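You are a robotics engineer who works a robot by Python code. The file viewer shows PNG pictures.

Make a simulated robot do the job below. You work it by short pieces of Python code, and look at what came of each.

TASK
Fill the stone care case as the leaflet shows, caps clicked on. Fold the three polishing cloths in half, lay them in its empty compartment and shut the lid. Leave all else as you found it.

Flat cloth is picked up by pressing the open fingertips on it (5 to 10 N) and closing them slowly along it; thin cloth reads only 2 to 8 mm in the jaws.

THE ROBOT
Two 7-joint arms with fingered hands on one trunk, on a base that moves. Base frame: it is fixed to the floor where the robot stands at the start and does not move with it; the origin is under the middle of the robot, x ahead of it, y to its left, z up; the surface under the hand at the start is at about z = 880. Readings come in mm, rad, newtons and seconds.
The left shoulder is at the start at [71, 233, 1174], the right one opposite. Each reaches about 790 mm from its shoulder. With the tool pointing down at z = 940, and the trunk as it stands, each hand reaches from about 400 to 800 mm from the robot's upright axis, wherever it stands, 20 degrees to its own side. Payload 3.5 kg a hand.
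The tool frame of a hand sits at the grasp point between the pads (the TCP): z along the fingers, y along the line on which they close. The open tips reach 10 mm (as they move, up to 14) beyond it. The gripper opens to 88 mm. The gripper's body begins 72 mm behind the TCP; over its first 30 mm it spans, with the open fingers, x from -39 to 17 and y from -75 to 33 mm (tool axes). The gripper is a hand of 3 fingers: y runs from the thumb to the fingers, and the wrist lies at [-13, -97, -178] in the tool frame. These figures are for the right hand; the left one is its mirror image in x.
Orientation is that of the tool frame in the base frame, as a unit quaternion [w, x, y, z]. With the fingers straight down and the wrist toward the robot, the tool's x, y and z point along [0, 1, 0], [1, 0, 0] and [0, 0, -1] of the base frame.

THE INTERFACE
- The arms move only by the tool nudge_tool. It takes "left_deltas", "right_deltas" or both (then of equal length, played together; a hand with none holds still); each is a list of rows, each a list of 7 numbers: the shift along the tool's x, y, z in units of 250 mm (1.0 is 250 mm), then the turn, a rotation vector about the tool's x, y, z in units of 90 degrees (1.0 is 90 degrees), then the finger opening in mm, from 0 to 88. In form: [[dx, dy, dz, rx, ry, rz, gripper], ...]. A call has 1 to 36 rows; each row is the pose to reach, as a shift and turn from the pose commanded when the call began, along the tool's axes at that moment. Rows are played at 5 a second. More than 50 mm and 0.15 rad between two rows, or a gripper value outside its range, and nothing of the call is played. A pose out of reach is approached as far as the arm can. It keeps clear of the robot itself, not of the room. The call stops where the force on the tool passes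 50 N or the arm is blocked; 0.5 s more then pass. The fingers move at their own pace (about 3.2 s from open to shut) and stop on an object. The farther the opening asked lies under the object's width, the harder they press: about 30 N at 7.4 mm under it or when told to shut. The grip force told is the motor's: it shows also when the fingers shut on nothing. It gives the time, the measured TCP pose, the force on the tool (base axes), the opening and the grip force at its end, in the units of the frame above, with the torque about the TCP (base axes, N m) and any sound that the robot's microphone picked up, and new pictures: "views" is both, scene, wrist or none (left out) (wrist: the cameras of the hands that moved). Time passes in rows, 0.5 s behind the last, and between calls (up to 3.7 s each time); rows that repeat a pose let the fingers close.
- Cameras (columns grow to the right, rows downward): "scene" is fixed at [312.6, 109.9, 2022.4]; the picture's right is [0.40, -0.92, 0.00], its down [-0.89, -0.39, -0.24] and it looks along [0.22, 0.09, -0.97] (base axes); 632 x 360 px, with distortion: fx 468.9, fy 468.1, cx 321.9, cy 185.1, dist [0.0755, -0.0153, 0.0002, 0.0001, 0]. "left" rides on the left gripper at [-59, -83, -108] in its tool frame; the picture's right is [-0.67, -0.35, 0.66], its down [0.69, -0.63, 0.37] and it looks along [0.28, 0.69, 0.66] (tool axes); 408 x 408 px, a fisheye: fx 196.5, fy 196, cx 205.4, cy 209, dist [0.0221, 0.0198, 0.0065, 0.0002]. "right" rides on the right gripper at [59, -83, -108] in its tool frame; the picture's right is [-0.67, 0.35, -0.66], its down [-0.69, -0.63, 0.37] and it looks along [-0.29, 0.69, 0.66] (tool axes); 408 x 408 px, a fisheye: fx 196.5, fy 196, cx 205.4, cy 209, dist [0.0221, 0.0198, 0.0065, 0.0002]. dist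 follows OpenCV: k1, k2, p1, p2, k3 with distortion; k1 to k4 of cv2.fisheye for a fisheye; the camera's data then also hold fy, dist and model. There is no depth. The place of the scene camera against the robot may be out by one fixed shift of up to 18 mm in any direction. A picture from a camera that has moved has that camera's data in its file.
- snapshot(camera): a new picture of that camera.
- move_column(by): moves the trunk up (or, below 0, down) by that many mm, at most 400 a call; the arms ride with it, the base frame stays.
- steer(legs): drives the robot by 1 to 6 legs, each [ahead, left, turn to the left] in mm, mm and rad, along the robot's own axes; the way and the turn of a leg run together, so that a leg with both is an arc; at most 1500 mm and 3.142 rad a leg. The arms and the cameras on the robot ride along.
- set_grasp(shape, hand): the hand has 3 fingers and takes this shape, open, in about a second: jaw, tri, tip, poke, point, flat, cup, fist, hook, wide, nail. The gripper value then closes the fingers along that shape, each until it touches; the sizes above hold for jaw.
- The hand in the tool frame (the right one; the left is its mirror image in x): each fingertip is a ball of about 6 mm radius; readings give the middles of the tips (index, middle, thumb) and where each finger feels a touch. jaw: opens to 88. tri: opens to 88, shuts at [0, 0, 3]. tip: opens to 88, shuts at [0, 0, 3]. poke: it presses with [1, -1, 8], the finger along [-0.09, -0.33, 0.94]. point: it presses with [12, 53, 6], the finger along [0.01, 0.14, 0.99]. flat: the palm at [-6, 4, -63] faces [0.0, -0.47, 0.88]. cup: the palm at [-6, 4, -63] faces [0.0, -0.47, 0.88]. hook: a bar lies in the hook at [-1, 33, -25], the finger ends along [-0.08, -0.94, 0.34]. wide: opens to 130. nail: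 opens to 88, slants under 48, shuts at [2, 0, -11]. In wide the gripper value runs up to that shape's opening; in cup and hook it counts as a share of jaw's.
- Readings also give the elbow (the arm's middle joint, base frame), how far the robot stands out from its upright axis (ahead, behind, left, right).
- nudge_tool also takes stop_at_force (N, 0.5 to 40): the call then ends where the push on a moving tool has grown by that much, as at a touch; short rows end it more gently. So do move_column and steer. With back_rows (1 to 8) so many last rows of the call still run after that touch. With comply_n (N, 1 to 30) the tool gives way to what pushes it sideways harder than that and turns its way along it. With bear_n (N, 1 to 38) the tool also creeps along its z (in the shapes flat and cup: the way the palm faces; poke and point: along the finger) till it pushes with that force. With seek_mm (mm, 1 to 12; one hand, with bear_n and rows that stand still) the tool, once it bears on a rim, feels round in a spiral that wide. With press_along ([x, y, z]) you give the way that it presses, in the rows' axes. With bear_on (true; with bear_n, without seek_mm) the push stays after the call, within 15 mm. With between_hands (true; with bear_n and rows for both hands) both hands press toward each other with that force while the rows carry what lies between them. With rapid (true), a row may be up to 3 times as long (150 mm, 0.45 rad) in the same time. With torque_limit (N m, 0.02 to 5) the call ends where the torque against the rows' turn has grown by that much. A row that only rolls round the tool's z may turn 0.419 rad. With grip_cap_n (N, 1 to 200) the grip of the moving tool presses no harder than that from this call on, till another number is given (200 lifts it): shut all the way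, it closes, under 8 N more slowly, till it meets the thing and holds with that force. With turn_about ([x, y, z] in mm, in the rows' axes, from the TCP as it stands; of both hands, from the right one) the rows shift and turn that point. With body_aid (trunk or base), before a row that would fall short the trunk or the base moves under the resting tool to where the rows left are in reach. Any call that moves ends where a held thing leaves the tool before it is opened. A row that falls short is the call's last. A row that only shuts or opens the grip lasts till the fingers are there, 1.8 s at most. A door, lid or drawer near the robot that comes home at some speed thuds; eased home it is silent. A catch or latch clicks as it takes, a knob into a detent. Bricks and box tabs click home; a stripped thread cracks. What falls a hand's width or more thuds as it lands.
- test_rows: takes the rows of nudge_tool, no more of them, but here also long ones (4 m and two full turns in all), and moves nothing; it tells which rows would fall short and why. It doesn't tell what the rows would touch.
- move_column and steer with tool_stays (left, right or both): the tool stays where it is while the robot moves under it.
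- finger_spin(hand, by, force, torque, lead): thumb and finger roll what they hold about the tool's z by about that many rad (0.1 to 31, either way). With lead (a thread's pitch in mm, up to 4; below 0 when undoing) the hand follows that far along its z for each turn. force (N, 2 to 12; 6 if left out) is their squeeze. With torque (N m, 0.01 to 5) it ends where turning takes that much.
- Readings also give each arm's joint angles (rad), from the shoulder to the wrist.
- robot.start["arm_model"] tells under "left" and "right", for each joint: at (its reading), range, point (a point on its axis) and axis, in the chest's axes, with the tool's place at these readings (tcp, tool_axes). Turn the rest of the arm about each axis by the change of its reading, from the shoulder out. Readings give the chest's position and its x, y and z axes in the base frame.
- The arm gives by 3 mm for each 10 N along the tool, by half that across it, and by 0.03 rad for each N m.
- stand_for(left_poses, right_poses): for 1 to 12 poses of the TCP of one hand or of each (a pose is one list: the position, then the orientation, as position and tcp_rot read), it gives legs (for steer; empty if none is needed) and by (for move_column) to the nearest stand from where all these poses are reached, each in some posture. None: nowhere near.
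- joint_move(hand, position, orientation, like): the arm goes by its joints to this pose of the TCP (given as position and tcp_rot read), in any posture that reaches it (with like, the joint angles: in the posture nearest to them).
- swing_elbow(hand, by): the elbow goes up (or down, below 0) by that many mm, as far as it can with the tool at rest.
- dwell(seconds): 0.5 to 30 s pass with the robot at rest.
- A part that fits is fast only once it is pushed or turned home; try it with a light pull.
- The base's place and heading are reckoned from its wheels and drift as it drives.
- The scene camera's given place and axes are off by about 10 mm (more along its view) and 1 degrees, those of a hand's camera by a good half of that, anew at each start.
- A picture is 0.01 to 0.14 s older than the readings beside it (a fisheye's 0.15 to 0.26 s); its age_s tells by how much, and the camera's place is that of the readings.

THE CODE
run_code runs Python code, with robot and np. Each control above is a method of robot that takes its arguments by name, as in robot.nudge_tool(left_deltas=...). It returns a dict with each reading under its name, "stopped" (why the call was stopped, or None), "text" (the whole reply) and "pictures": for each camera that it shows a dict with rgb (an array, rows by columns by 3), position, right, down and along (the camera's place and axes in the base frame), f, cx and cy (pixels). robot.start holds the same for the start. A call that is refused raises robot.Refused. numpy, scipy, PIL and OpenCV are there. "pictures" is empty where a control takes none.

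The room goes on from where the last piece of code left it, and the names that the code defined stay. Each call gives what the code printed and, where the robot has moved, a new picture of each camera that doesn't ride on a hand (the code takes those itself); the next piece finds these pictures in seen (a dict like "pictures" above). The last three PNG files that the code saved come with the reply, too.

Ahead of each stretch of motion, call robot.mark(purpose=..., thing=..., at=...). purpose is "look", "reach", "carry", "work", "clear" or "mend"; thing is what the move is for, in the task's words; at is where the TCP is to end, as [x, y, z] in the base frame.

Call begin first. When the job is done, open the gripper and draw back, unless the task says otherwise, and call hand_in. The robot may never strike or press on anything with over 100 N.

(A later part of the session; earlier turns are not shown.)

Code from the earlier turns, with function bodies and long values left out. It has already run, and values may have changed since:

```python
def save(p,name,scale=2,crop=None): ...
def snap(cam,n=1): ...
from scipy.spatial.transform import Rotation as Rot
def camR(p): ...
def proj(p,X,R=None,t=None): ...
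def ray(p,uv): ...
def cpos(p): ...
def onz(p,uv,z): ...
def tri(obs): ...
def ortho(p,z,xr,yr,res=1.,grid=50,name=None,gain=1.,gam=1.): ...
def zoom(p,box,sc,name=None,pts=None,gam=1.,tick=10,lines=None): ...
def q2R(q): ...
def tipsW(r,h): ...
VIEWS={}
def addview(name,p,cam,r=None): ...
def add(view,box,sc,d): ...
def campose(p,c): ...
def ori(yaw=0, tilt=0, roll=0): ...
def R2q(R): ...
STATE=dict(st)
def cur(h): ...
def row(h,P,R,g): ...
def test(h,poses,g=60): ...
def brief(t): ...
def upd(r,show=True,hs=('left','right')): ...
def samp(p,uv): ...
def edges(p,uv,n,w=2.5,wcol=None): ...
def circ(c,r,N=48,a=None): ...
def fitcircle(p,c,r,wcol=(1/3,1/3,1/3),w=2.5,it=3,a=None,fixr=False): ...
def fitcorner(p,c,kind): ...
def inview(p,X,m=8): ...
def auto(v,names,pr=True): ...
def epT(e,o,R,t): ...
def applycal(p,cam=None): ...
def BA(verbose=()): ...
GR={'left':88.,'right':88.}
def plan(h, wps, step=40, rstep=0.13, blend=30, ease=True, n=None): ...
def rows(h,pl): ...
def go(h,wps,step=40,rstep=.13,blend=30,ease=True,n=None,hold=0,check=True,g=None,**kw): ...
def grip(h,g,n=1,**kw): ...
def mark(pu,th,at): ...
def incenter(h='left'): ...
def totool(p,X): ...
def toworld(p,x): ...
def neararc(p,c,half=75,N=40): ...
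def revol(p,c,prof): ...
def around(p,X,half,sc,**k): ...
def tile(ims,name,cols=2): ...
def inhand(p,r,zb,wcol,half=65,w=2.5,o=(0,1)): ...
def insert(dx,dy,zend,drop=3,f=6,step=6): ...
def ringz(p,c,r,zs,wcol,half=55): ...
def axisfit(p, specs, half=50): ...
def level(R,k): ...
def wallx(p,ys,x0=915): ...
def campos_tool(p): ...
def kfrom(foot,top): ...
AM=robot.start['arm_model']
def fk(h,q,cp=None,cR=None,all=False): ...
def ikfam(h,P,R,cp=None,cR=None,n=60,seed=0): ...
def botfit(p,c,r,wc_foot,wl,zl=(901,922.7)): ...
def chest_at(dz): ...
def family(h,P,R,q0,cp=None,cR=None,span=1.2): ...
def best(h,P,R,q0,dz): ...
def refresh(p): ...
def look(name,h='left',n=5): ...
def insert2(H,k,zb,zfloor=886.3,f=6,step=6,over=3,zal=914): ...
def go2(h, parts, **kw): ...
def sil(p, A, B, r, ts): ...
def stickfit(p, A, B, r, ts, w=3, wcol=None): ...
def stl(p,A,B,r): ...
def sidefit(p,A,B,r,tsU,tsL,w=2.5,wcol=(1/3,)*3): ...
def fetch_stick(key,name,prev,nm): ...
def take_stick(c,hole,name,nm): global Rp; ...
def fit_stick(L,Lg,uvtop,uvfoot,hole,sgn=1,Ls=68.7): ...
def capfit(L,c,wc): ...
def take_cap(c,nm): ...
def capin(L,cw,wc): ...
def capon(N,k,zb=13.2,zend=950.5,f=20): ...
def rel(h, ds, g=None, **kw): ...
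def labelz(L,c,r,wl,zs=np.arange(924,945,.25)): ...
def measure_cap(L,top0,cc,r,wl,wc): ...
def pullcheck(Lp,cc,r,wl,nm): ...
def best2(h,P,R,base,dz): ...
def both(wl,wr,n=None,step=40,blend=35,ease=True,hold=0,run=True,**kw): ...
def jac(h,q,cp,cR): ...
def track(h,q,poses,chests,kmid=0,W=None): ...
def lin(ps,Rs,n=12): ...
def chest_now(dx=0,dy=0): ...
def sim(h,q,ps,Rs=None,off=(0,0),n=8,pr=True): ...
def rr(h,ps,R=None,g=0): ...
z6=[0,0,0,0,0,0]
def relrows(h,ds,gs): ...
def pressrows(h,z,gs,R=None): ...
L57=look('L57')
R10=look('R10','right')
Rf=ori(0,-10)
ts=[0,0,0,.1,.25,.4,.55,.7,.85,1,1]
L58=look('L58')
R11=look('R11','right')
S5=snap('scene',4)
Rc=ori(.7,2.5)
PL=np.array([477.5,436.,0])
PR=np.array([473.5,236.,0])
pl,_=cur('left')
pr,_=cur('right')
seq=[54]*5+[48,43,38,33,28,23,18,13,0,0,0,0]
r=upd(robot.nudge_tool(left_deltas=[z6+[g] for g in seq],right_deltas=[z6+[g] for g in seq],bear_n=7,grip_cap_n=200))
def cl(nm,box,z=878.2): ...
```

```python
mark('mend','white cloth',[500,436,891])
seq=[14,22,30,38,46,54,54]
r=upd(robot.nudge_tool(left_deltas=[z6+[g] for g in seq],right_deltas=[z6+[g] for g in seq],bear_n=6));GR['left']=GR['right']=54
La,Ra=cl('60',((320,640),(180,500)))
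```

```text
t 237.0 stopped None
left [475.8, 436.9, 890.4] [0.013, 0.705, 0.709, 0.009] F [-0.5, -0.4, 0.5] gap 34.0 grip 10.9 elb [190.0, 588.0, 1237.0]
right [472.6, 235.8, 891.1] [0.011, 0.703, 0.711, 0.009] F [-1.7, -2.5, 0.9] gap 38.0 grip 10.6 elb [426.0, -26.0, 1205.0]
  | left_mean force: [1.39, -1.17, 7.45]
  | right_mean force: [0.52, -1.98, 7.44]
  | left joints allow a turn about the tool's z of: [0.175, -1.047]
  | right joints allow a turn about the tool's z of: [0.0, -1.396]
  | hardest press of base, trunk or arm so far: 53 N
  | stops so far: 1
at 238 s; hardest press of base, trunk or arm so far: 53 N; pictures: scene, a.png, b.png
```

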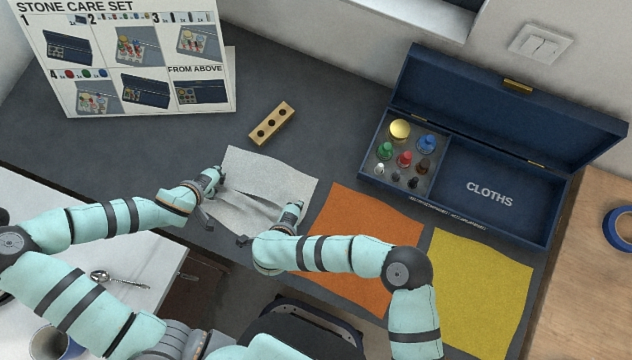

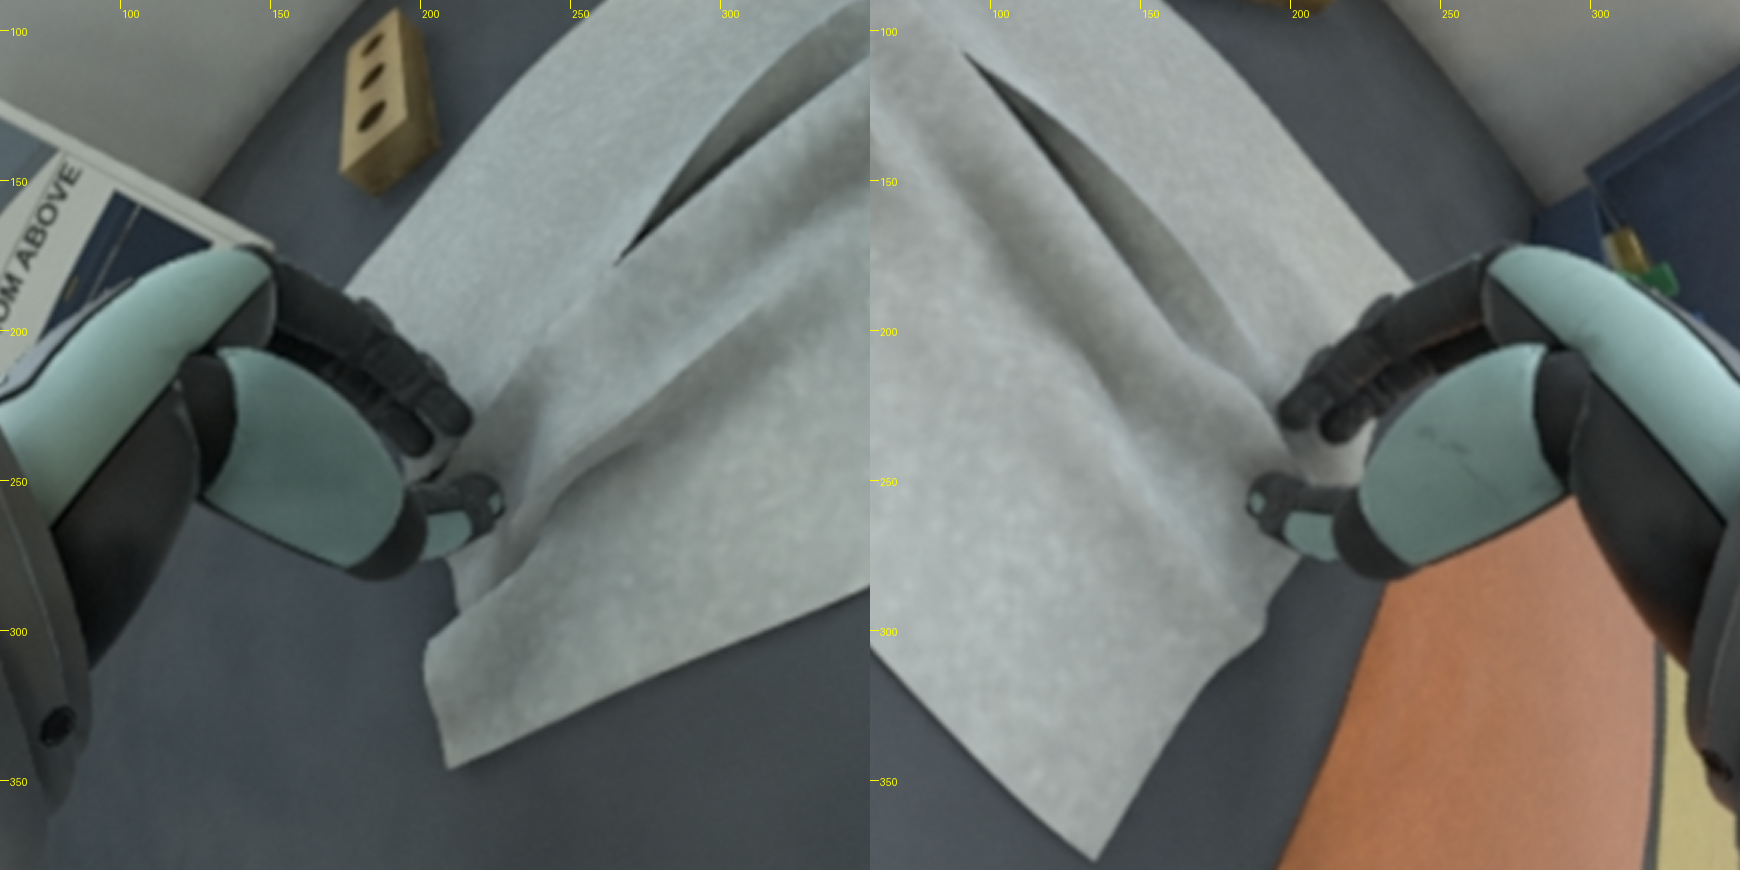

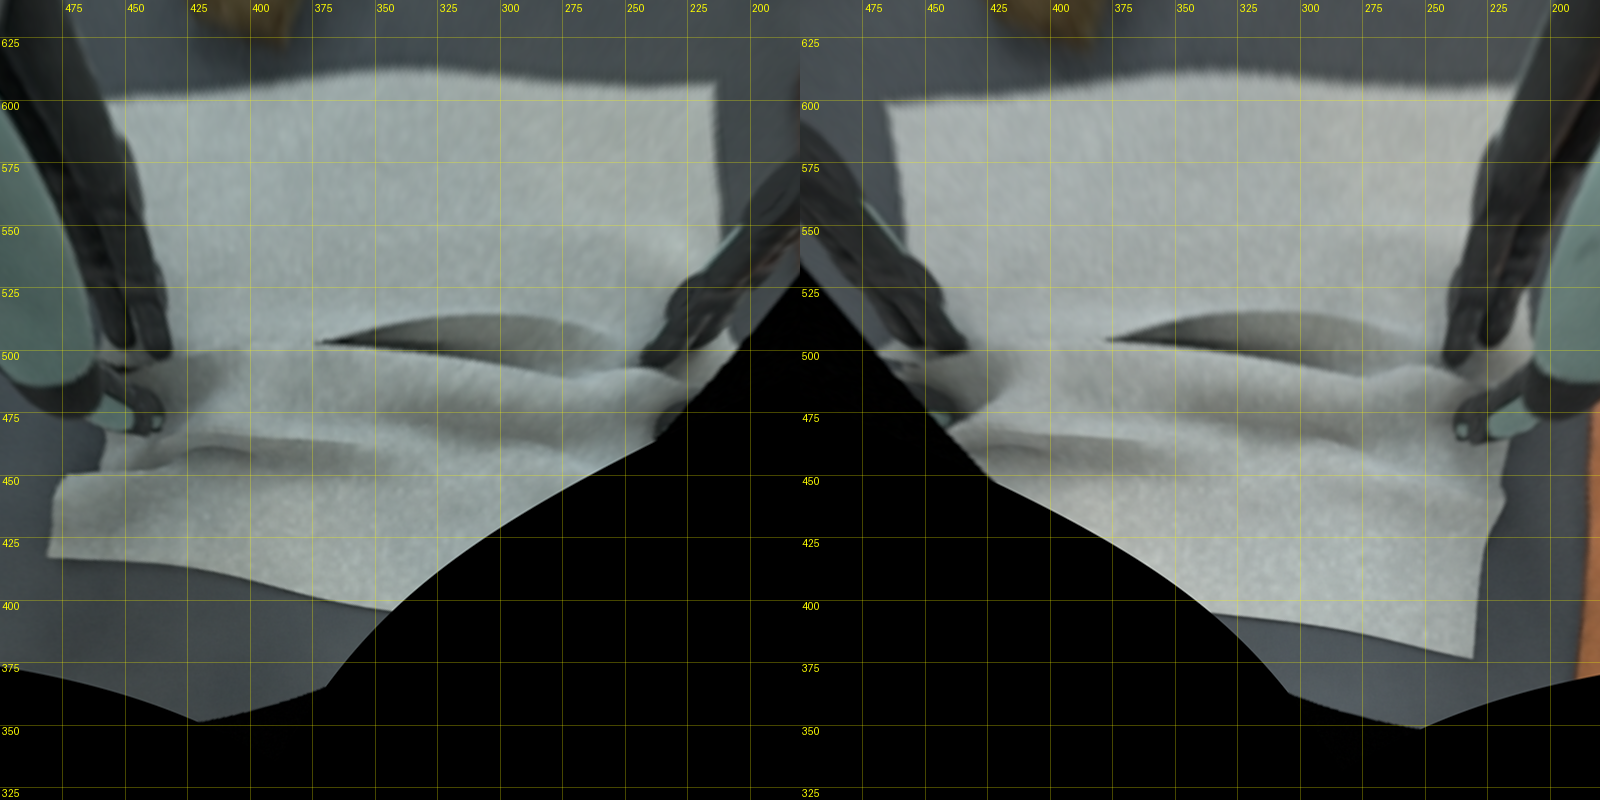

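```python
import inspect
print(GR)
p=snap('scene',3); p['cam']='scene'; applycal(p)
ortho(p,878,(300,900),(-420,560),1.0,50,'s.png')
```

```text
{'left': 54, 'right': 54}
at 238 s; hardest press of base, trunk or arm so far: 53 N; pictures: s.png
```

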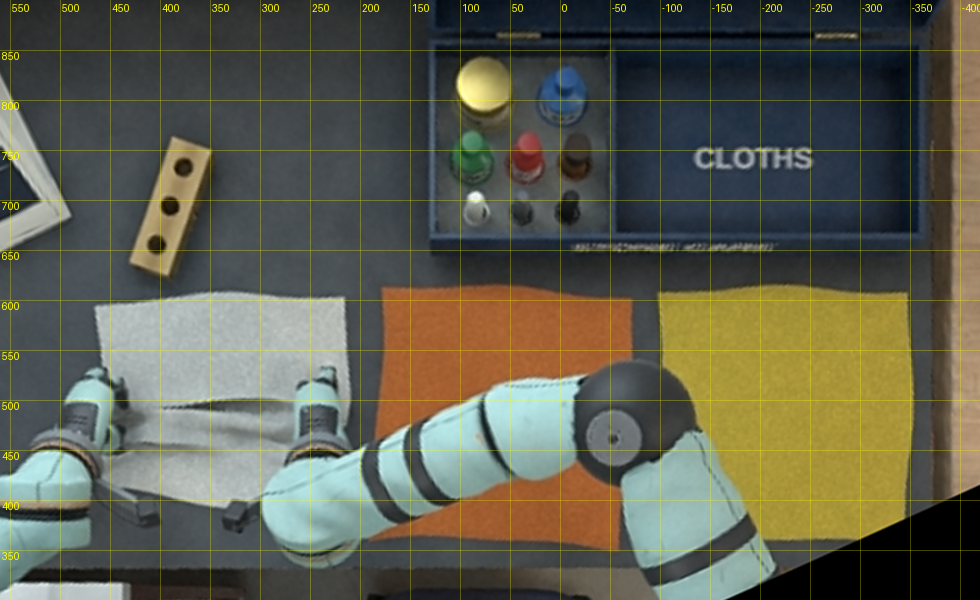

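```python
a,b=cl('x',((330,640),(180,500)))
print({k:v for k,v in STATE.items() if 'tip' in k or 'touch' in k or 'force' in k or 'position' in k or 'joint' in k or 'elbow' in k})
```

```text
{'left_position': [479.97403550432387, 436.8232867381924, 890.2441368005054], 'left_ft_force': [-0.5, -0.4, 0.5], 'left_grip_force': 10.9, 'left_fingertips': [[-3.2, 18.8, 2.7], [9.9, 25.5, 1.7], [-1.4, -11.9, -0.4]], 'left_joint angles': [-0.803, 1.969, 0.44, 2.286, 0.806, -0.703, 1.62], 'left_elbow': [190.0, 588.0, 1237.0], 'right_position': [477.33830973354765, 235.38235628928348, 890.1800009628299], 'right_ft_force': [-1.7, -2.5, 0.9], 'right_grip_force': 10.6, 'right_fingertips': [[4.9, 20.6, 2.0], [-9.4, 29.2, 3.1], [0.5, -18.1, 1.4]], 'right_joint angles': [2.012, 0.021, -1.723, 1.6, -2.508, 1.613, -1.491], 'right_elbow': [426.0, -26.0, 1205.0], 'chest position': [98.9, 69.4, 1144.0], "left joints allow a turn about the tool's z of": [0.175, -1.047], 'left_mean force': [1.39, -1.17, 7.45], 'left_touch': [[-3.7, 9.7, 2.4], [6.0, 5.9, 2.8], [-0.8, -9.7, 2.0]], 'right_mean force': [0.52, -1.98, 7.44], "right joints allow a turn about the tool's z of": [0.0, -1.396]}
at 238 s; hardest press of base, trunk or arm so far: 53 N; pictures: a.png, b.png
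```

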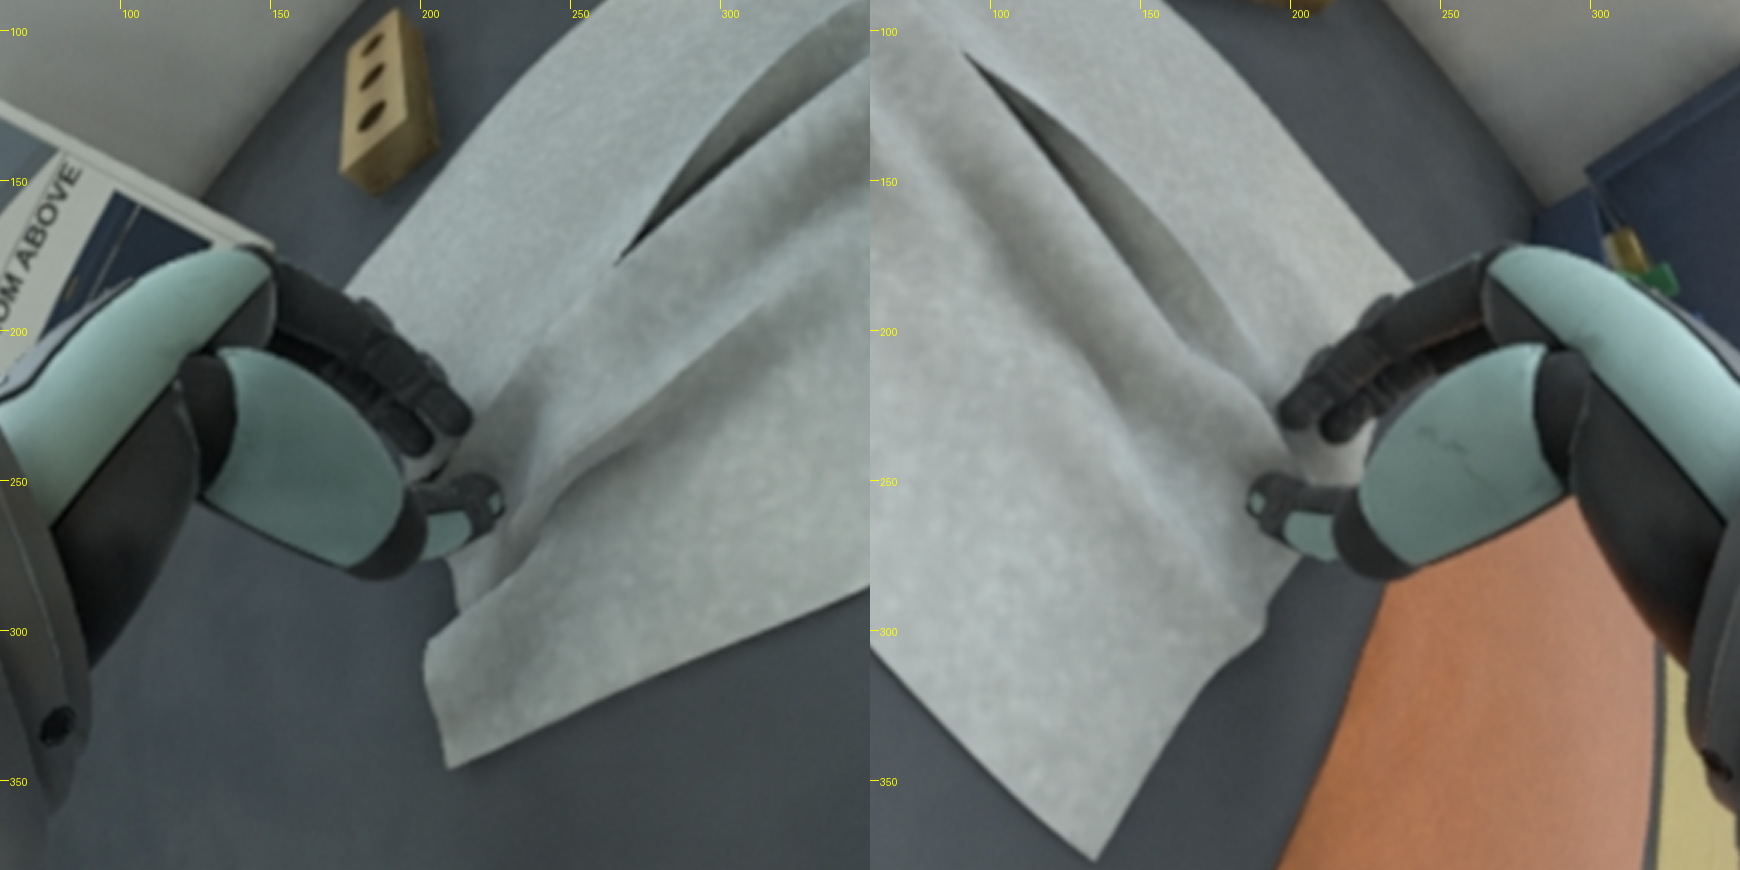

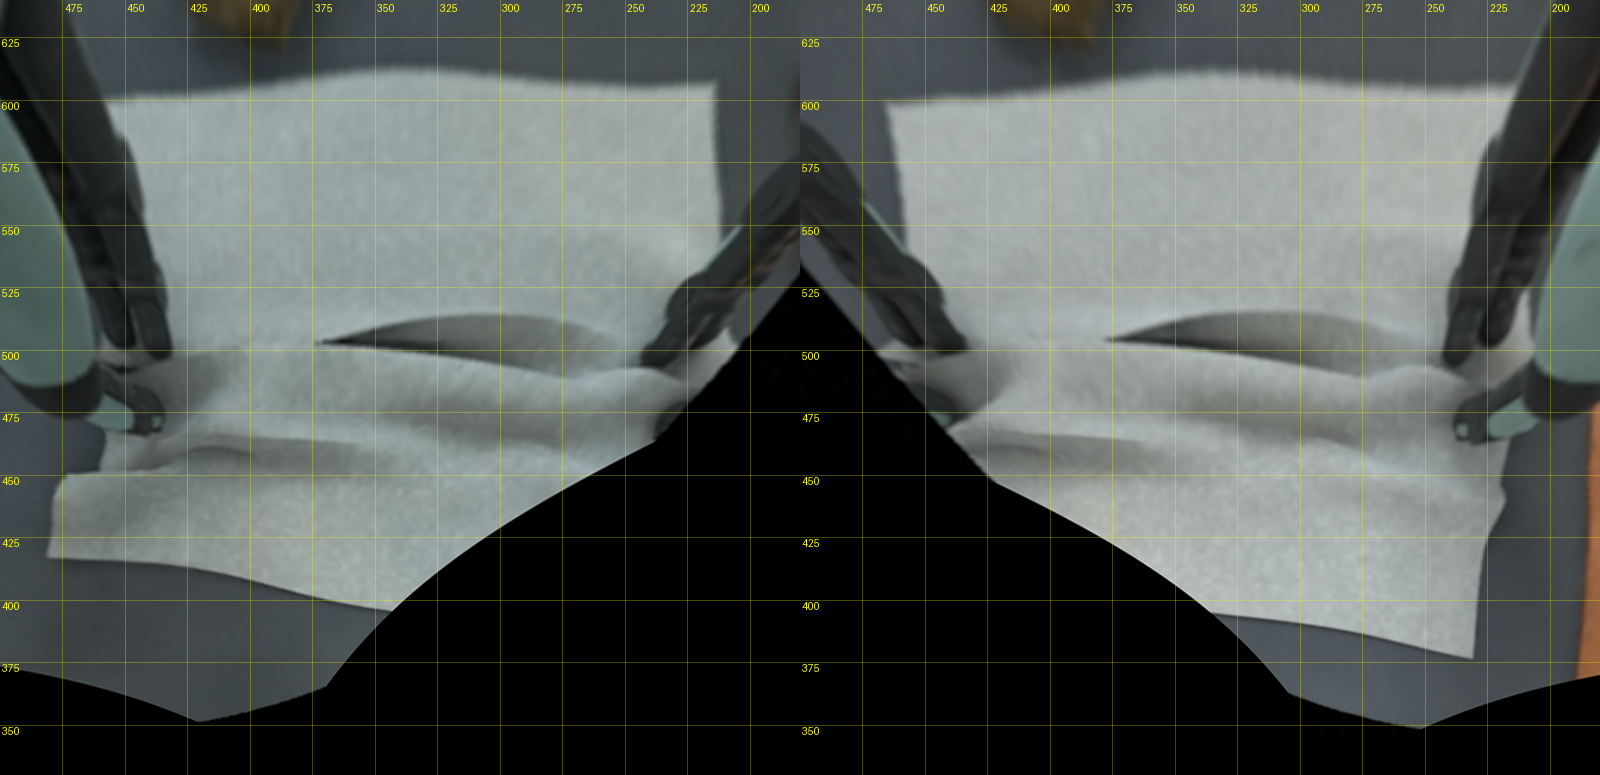

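```python
print(cur('left'),cur('right'))
```

```text
(array([480. , 436.8, 890.2]), array([[-0.,  1.,  0.],
       [ 1.,  0., -0.],
       [-0.,  0., -1.]])) (array([477.3, 235.4, 890.2]), array([[-0.,  1.,  0.],
       [ 1.,  0., -0.],
       [-0.,  0., -1.]]))
at 238 s; hardest press of base, trunk or arm so far: 53 N; pictures: none, as the robot has not moved
```

```python
for h in('left','right'):
    p,R=cur(h);print(h,p.round(1).tolist(),np.degrees(Rot.from_matrix(ori(0,0).T@R).as_rotvec()).round(2).tolist())
Rt=ori(0.7,8)
th=Rt@np.array([0,-32,1.]);print('thumb off',th.round(1).tolist())
for h,pts in(('left',[(480,437,890),(480,437,912),(462,437,912),(462,437,896),(397,426,896),(397,426,915),(492,440,915),(492,440,894)]),('right',[(477,235,890),(477,235,912),(432,240,912),(432,240,896),(402,228,896),(402,228,915),(492,238,915),(492,238,894)])):
    sim(h,np.array(STATE[h+'_joint angles']),pts,[ori(.7,2.5)]*2+[Rt]*4+[ori(.7,2.5)]*2)
    print(brief(test(h,[(p,Rt) for p in pts[1:6]])))
```

```text
left [480.0, 436.8, 890.2] [-2.16, -0.17, -0.39]
right [477.3, 235.4, 890.2] [-2.01, -0.12, -0.58]
thumb off [-31.5, -0.4, -5.4]
  left 0 min elbow z 1172.0 margin 0.0 end [-1.04, 2.02, 0.68, 2.21, 0.81, -0.68, 1.62] [ 200.  585. 1239.]
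  left 0.5 min elbow z 1086.0 margin 0.0 end [-0.08, 1.45, 0.0, 2.28, 1.15, -1.16, 1.19] [ 149.  609. 1098.]
  left 1.5 min elbow z 1039.0 margin 0.0 end [-0.07, 1.3, 0.07, 2.28, 1.19, -1.3, 1.11] [ 142.  601. 1057.]
left hand would fall short: row 4, 5 (row 4: joint 1, 4 at its end (1 is at the shoulder); short by 22.0 mm and 0.0 rad; the last pose is in reach with the trunk moved by 50.0 mm; )
  right 0 min elbow z 1202.0 margin 0.26 end [2.0, 0.03, -1.73, 1.55, -2.51, 1.58, -1.53] [ 424.  -27. 1202.]
  right 0.5 min elbow z 1207.0 margin 0.29 end [2.17, -0.01, -1.88, 1.54, -2.27, 1.35, -1.36] [ 402.   -4. 1241.]
  right 1.5 min elbow z 1210.0 margin 0.27 end [2.21, -0.03, -1.91, 1.54, -2.23, 1.31, -1.33] [ 397.    1. 1248.]
right hand would fall short: row 4, 5 (row 4: the arm would meet the robot's body; short by 18.0 mm and 0.0 rad; the last pose is in reach with the trunk moved by -50.0 mm; )
at 238 s; hardest press of base, trunk or arm so far: 53 N; pictures: scene
```

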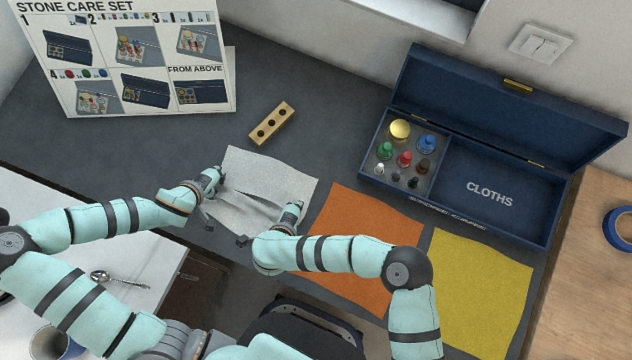

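```python
D=np.array([50,0,0])
for h,pts in(('left',[(430,437,912),(462,437,912),(462,437,896),(397,426,896),(397,426,915),(492,440,915),(492,440,894)]),('right',[(427,235,912),(432,240,912),(432,240,896),(402,228,896),(402,228,915),(492,238,915),(492,238,894)])):
    pts=[np.array(p)+D for p in pts]
    sim(h,np.array(STATE[h+'_joint angles']),pts,[ori(.7,2.5)]+[Rt]*4+[ori(.7,2.5)]*2)
    print(brief(test(h,[(p,R) for p,R in zip(pts,[ori(.7,2.5)]+[Rt]*4+[ori(.7,2.5)]*2)])))
print(np.array(AM['left']['range']).round(2).tolist())
```

```text
  left 0 min elbow z 1208.0 margin 0.06 end [-1.0, 2.22, 0.63, 2.04, 0.83, -0.55, 1.67] [ 250.  560. 1257.]
  left 0.5 min elbow z 1112.0 margin 0.04 end [0.28, 1.5, -0.34, 2.13, 1.17, -1.09, 1.19] [ 199.  606. 1112.]
  left 1.5 min elbow z 1069.0 margin 0.03 end [0.2, 1.35, -0.17, 2.12, 1.21, -1.24, 1.11] [ 191.  600. 1069.]
every row is in reach
  right 0 min elbow z 1191.0 margin 0.26 end [1.95, 0.05, -1.73, 1.39, -2.48, 1.48, -1.64] [ 429.  -35. 1191.]
  right 0.5 min elbow z 1220.0 margin 0.36 end [2.09, 0.01, -1.88, 1.39, -2.28, 1.31, -1.52] [ 415.  -17. 1222.]
  right 1.5 min elbow z 1223.0 margin 0.34 end [2.12, -0.0, -1.91, 1.39, -2.22, 1.26, -1.49] [ 411.  -12. 1229.]
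every row is in reach
[[-1.15, 2.97], [-0.4, 2.57], [-2.57, 2.57], [0.03, 2.51], [-2.86, 2.86], [-2.86, 2.86], [-3.0, 3.0]]
at 238 s; hardest press of base, trunk or arm so far: 53 N; pictures: scene
```

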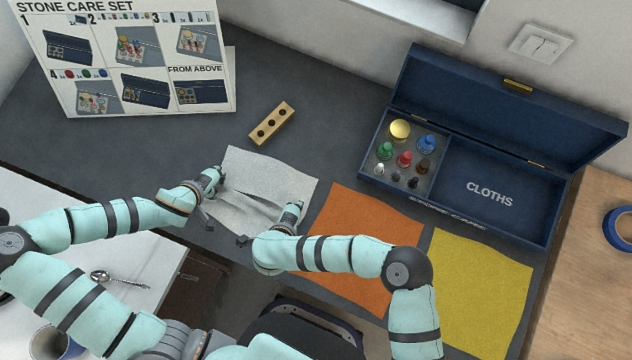

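```python
mark('mend','white polishing cloth',(462,437,912))
GR['left']=34;GR['right']=38
pl,_=cur('left');pr,_=cur('right')
r=both([(pl+[0,0,14],None,34),(pl+[12,0,30],ori(.7,5),52)],[(pr+[0,0,14],None,38),(pr+[6,2,30],ori(.7,5),52)],n=4,blend=8)
r=upd(robot.steer(legs=[[-48,0,0]]))
a,b=cl('x',((330,640),(180,500)))
```

```text
t 239.0 stopped None
left [491.3, 437.1, 919.5] [0.028, 0.701, 0.712, 0.029] F [-2.3, -0.3, 0.5] gap 49.6 grip 0.1 elb [172.0, 595.0, 1226.0]
right [482.8, 237.5, 919.0] [0.031, 0.703, 0.71, 0.03] F [-3.5, -0.1, -1.2] gap 50.2 grip 0.1 elb [421.0, -25.0, 1228.0]
  | left joints allow a turn about the tool's z of: [0.175, -1.222]
  | right joints allow a turn about the tool's z of: [0.0, -1.396]
  | hardest press of base, trunk or arm so far: 53 N
  | stops so far: 1
t 241.2 stopped None
left [441.0, 437.3, 919.9] [0.029, 0.701, 0.712, 0.029] F [-0.5, -1.0, 1.2] gap 51.0 grip 0.0 elb [122.0, 596.0, 1223.0]
right [432.5, 237.8, 919.4] [0.029, 0.703, 0.71, 0.03] F [-1.6, -3.5, -0.2] gap 50.8 grip 0.1 elb [384.0, -37.0, 1200.0]
  | hardest press of base, trunk or arm so far: 53 N
  | stops so far: 1
at 241 s; hardest press of base, trunk or arm so far: 53 N; pictures: scene, a.png, b.png
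```

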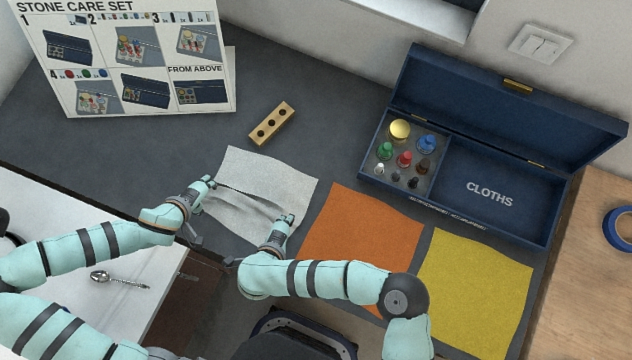

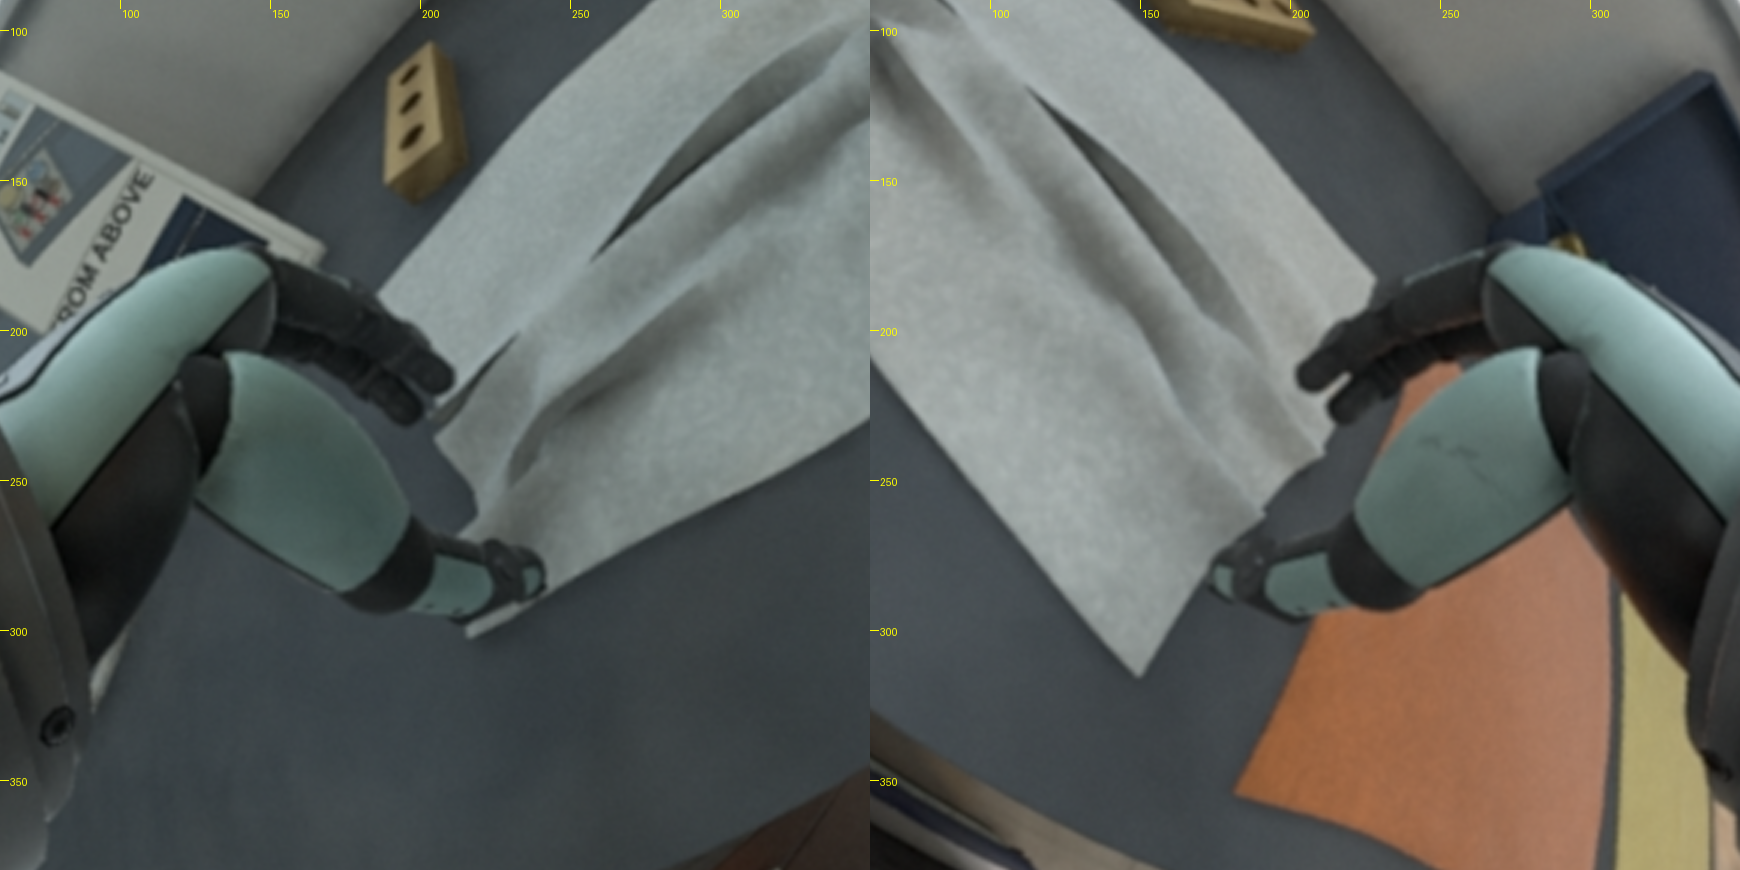

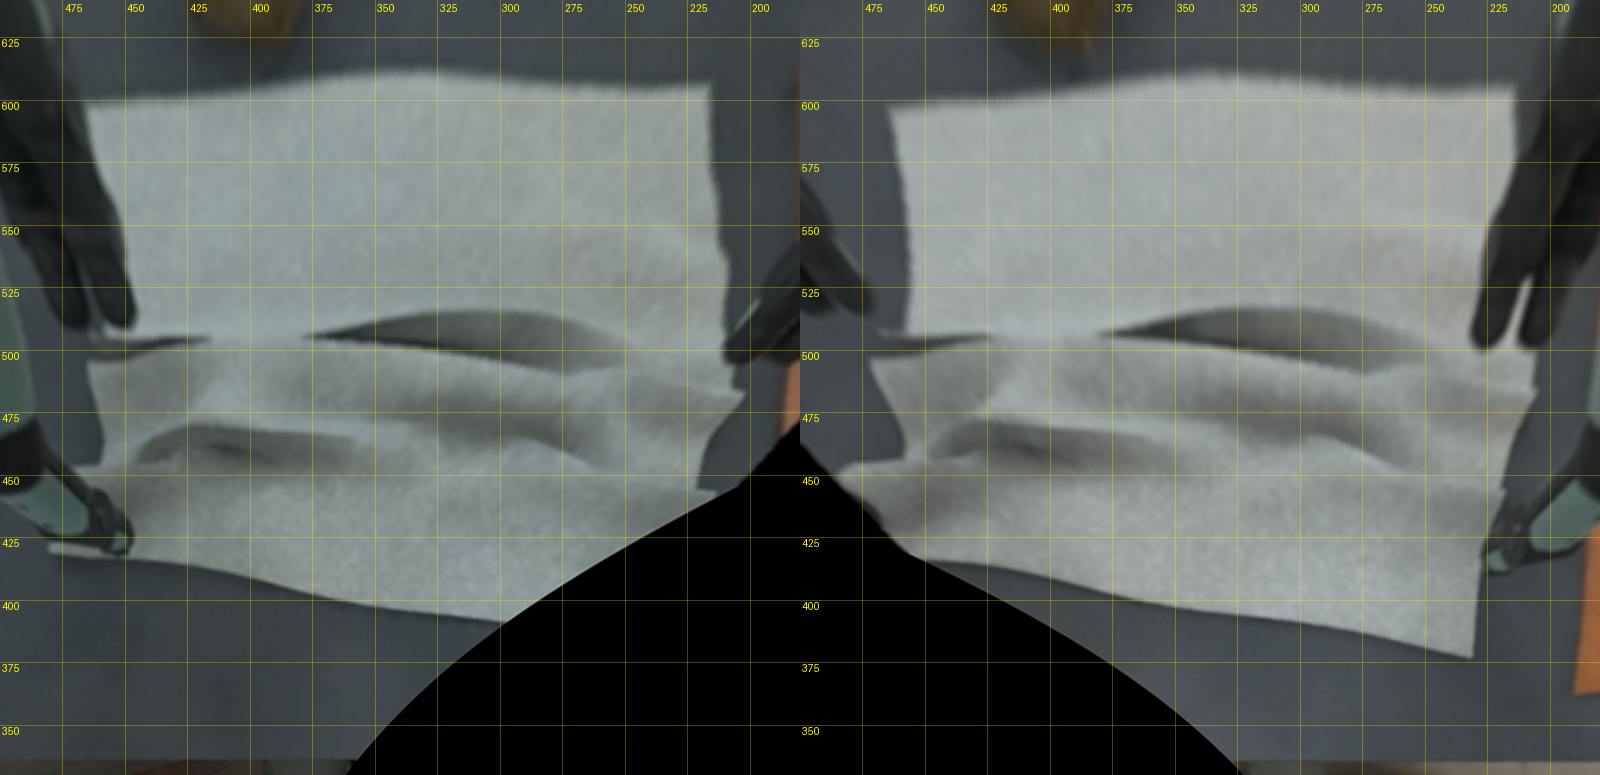

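```python
mark('mend','white polishing cloth',(394,428,895))
r=both([((459,440,910),Rt,52),((459,440,898),Rt,52)],[((433,250,910),Rt,52),((433,250,898),Rt,52)],n=5,blend=8)
N=8
dl=[np.zeros(3)]*4+[np.array([-65,-12,0.])*(i+1)/N for i in range(N)]
dr=[np.zeros(3)]*4+[np.array([-32,-12,0.])*(i+1)/N for i in range(N)]
rl=relrows('left',dl,[52]*len(dl));rr=relrows('right',dr,[52]*len(dr))
t=robot.test_rows(left_deltas=rl,right_deltas=rr)['text'];print(brief(t))
if t.startswith('every row'):
    r=upd(robot.nudge_tool(left_deltas=rl,right_deltas=rr,bear_n=5))
a,b=cl('x',((330,640),(180,500)))
```

```text
t 242.5 stopped None
left [460.7, 440.0, 897.6] [0.048, 0.7, 0.711, 0.047] F [-1.1, -0.3, 0.4] gap 51.0 grip 0.0 elb [158.0, 581.0, 1245.0]
right [434.7, 250.2, 897.9] [0.049, 0.702, 0.709, 0.048] F [-1.5, -2.0, 0.0] gap 50.8 grip 0.1 elb [374.0, -16.0, 1191.0]
  | left joints allow a turn about the tool's z of: [2.793, -1.047]
  | right joints allow a turn about the tool's z of: [0.0, -1.396]
  | hardest press of base, trunk or arm so far: 53 N
  | stops so far: 1
every row is in reach
t 245.6 stopped None
left [398.4, 427.6, 895.2] [0.045, 0.701, 0.71, 0.046] F [6.6, 0.6, 10.1] gap 58.2 grip 0.0 elb [89.0, 603.0, 1203.0]
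right [405.1, 238.6, 895.8] [0.045, 0.703, 0.708, 0.048] F [5.1, -0.7, 10.3] gap 55.2 grip 0.0 elb [372.0, -13.0, 1198.0]
  | left joints allow a turn about the tool's z of: [0.349, -0.873]
  | right joints allow a turn about the tool's z of: [0.0, -1.571]
  | hardest press of base, trunk or arm so far: 53 N
  | stops so far: 1
at 246 s; hardest press of base, trunk or arm so far: 53 N; pictures: scene, a.png, b.png
```

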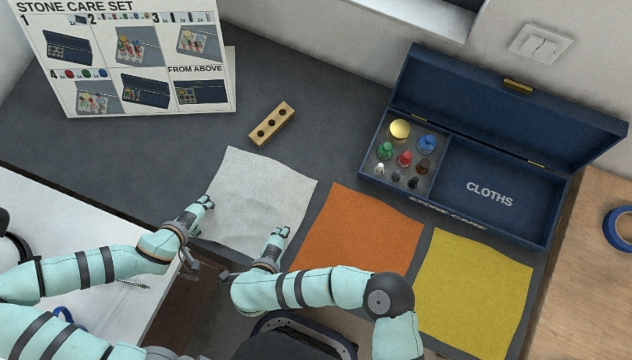

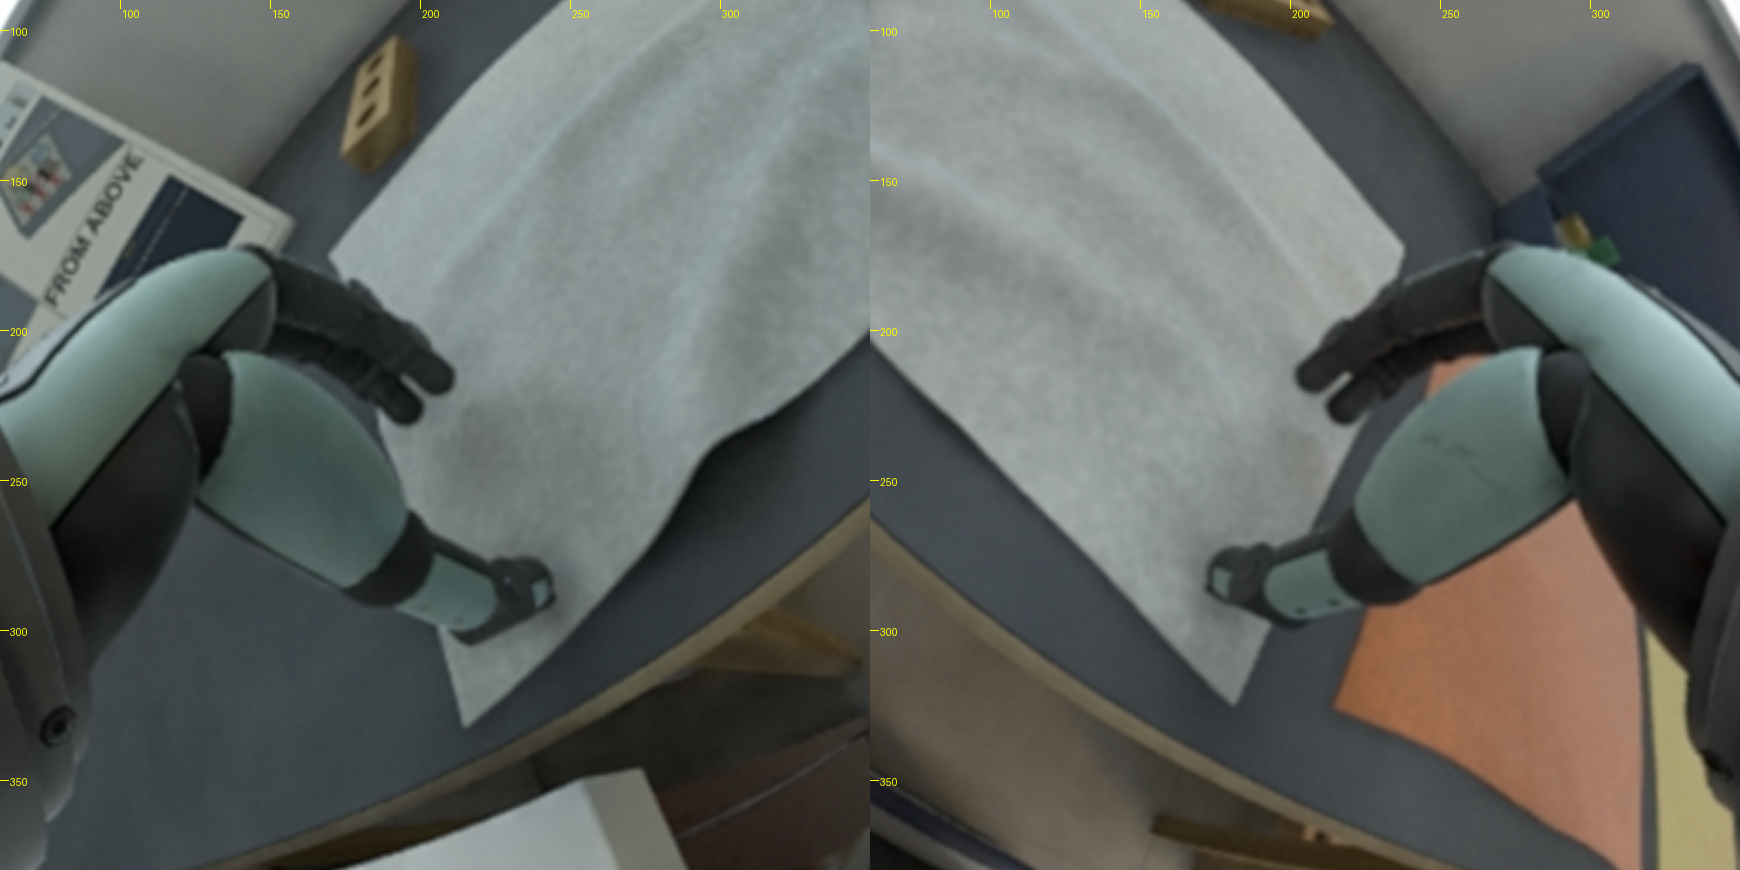

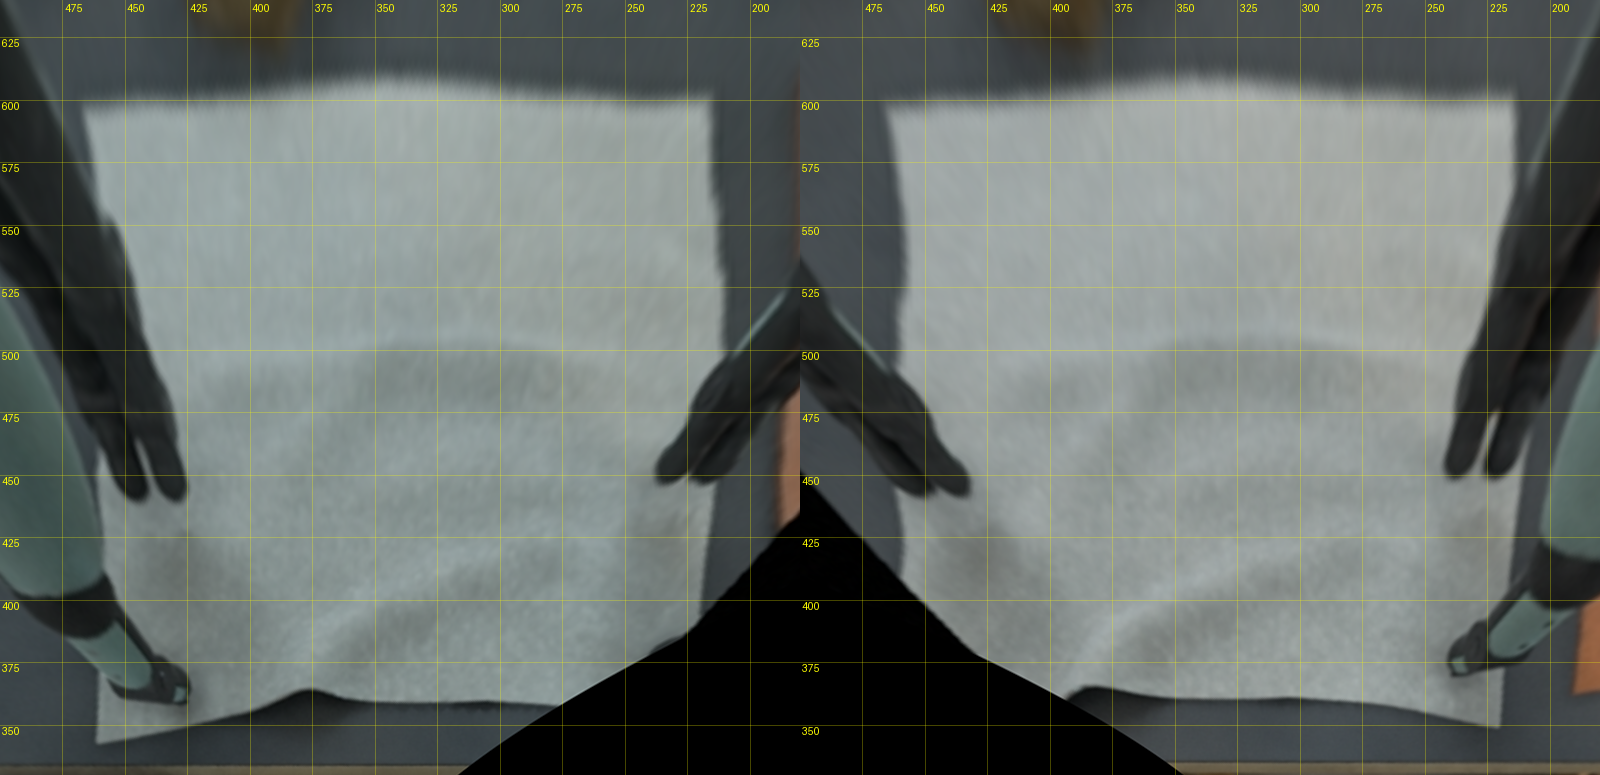

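```python
Rp=ori(.7,2.5)
mark('reach','white polishing cloth',(486.5,436,895))
pl,_=cur('left');pr,_=cur('right')
r=both([(pl+[2,0,20],None,54),((484,436,916),Rp,54),((486,436,897),Rp,54)],[(pr+[2,0,20],None,54),((488,237,916),Rp,54),((490,237,897),Rp,54)],step=25,blend=14)
a,b=cl('x',((330,640),(180,500)))
print(cur('left')[0].tolist(),cur('right')[0].tolist())
```

```text
t 247.9 stopped None
left [484.5, 435.4, 895.8] [0.019, 0.706, 0.708, 0.018] F [-1.0, -1.2, 1.0] gap 53.8 grip 0.2 elb [192.0, 563.0, 1259.0]
right [488.0, 237.0, 894.8] [0.018, 0.7, 0.714, 0.018] F [-1.9, -2.8, 0.0] gap 52.7 grip 0.0 elb [387.0, -41.0, 1190.0]
  | left joints allow a turn about the tool's z of: [1.92, -1.396]
  | right joints allow a turn about the tool's z of: [0.175, -1.222]
  | hardest press of base, trunk or arm so far: 53 N
  | stops so far: 1
[484.5966521047044, 435.1514928302257, 895.6751726212863] [487.962738081994, 236.8010118100448, 894.7766169001922]
at 248 s; hardest press of base, trunk or arm so far: 53 N; pictures: scene, a.png, b.png
```

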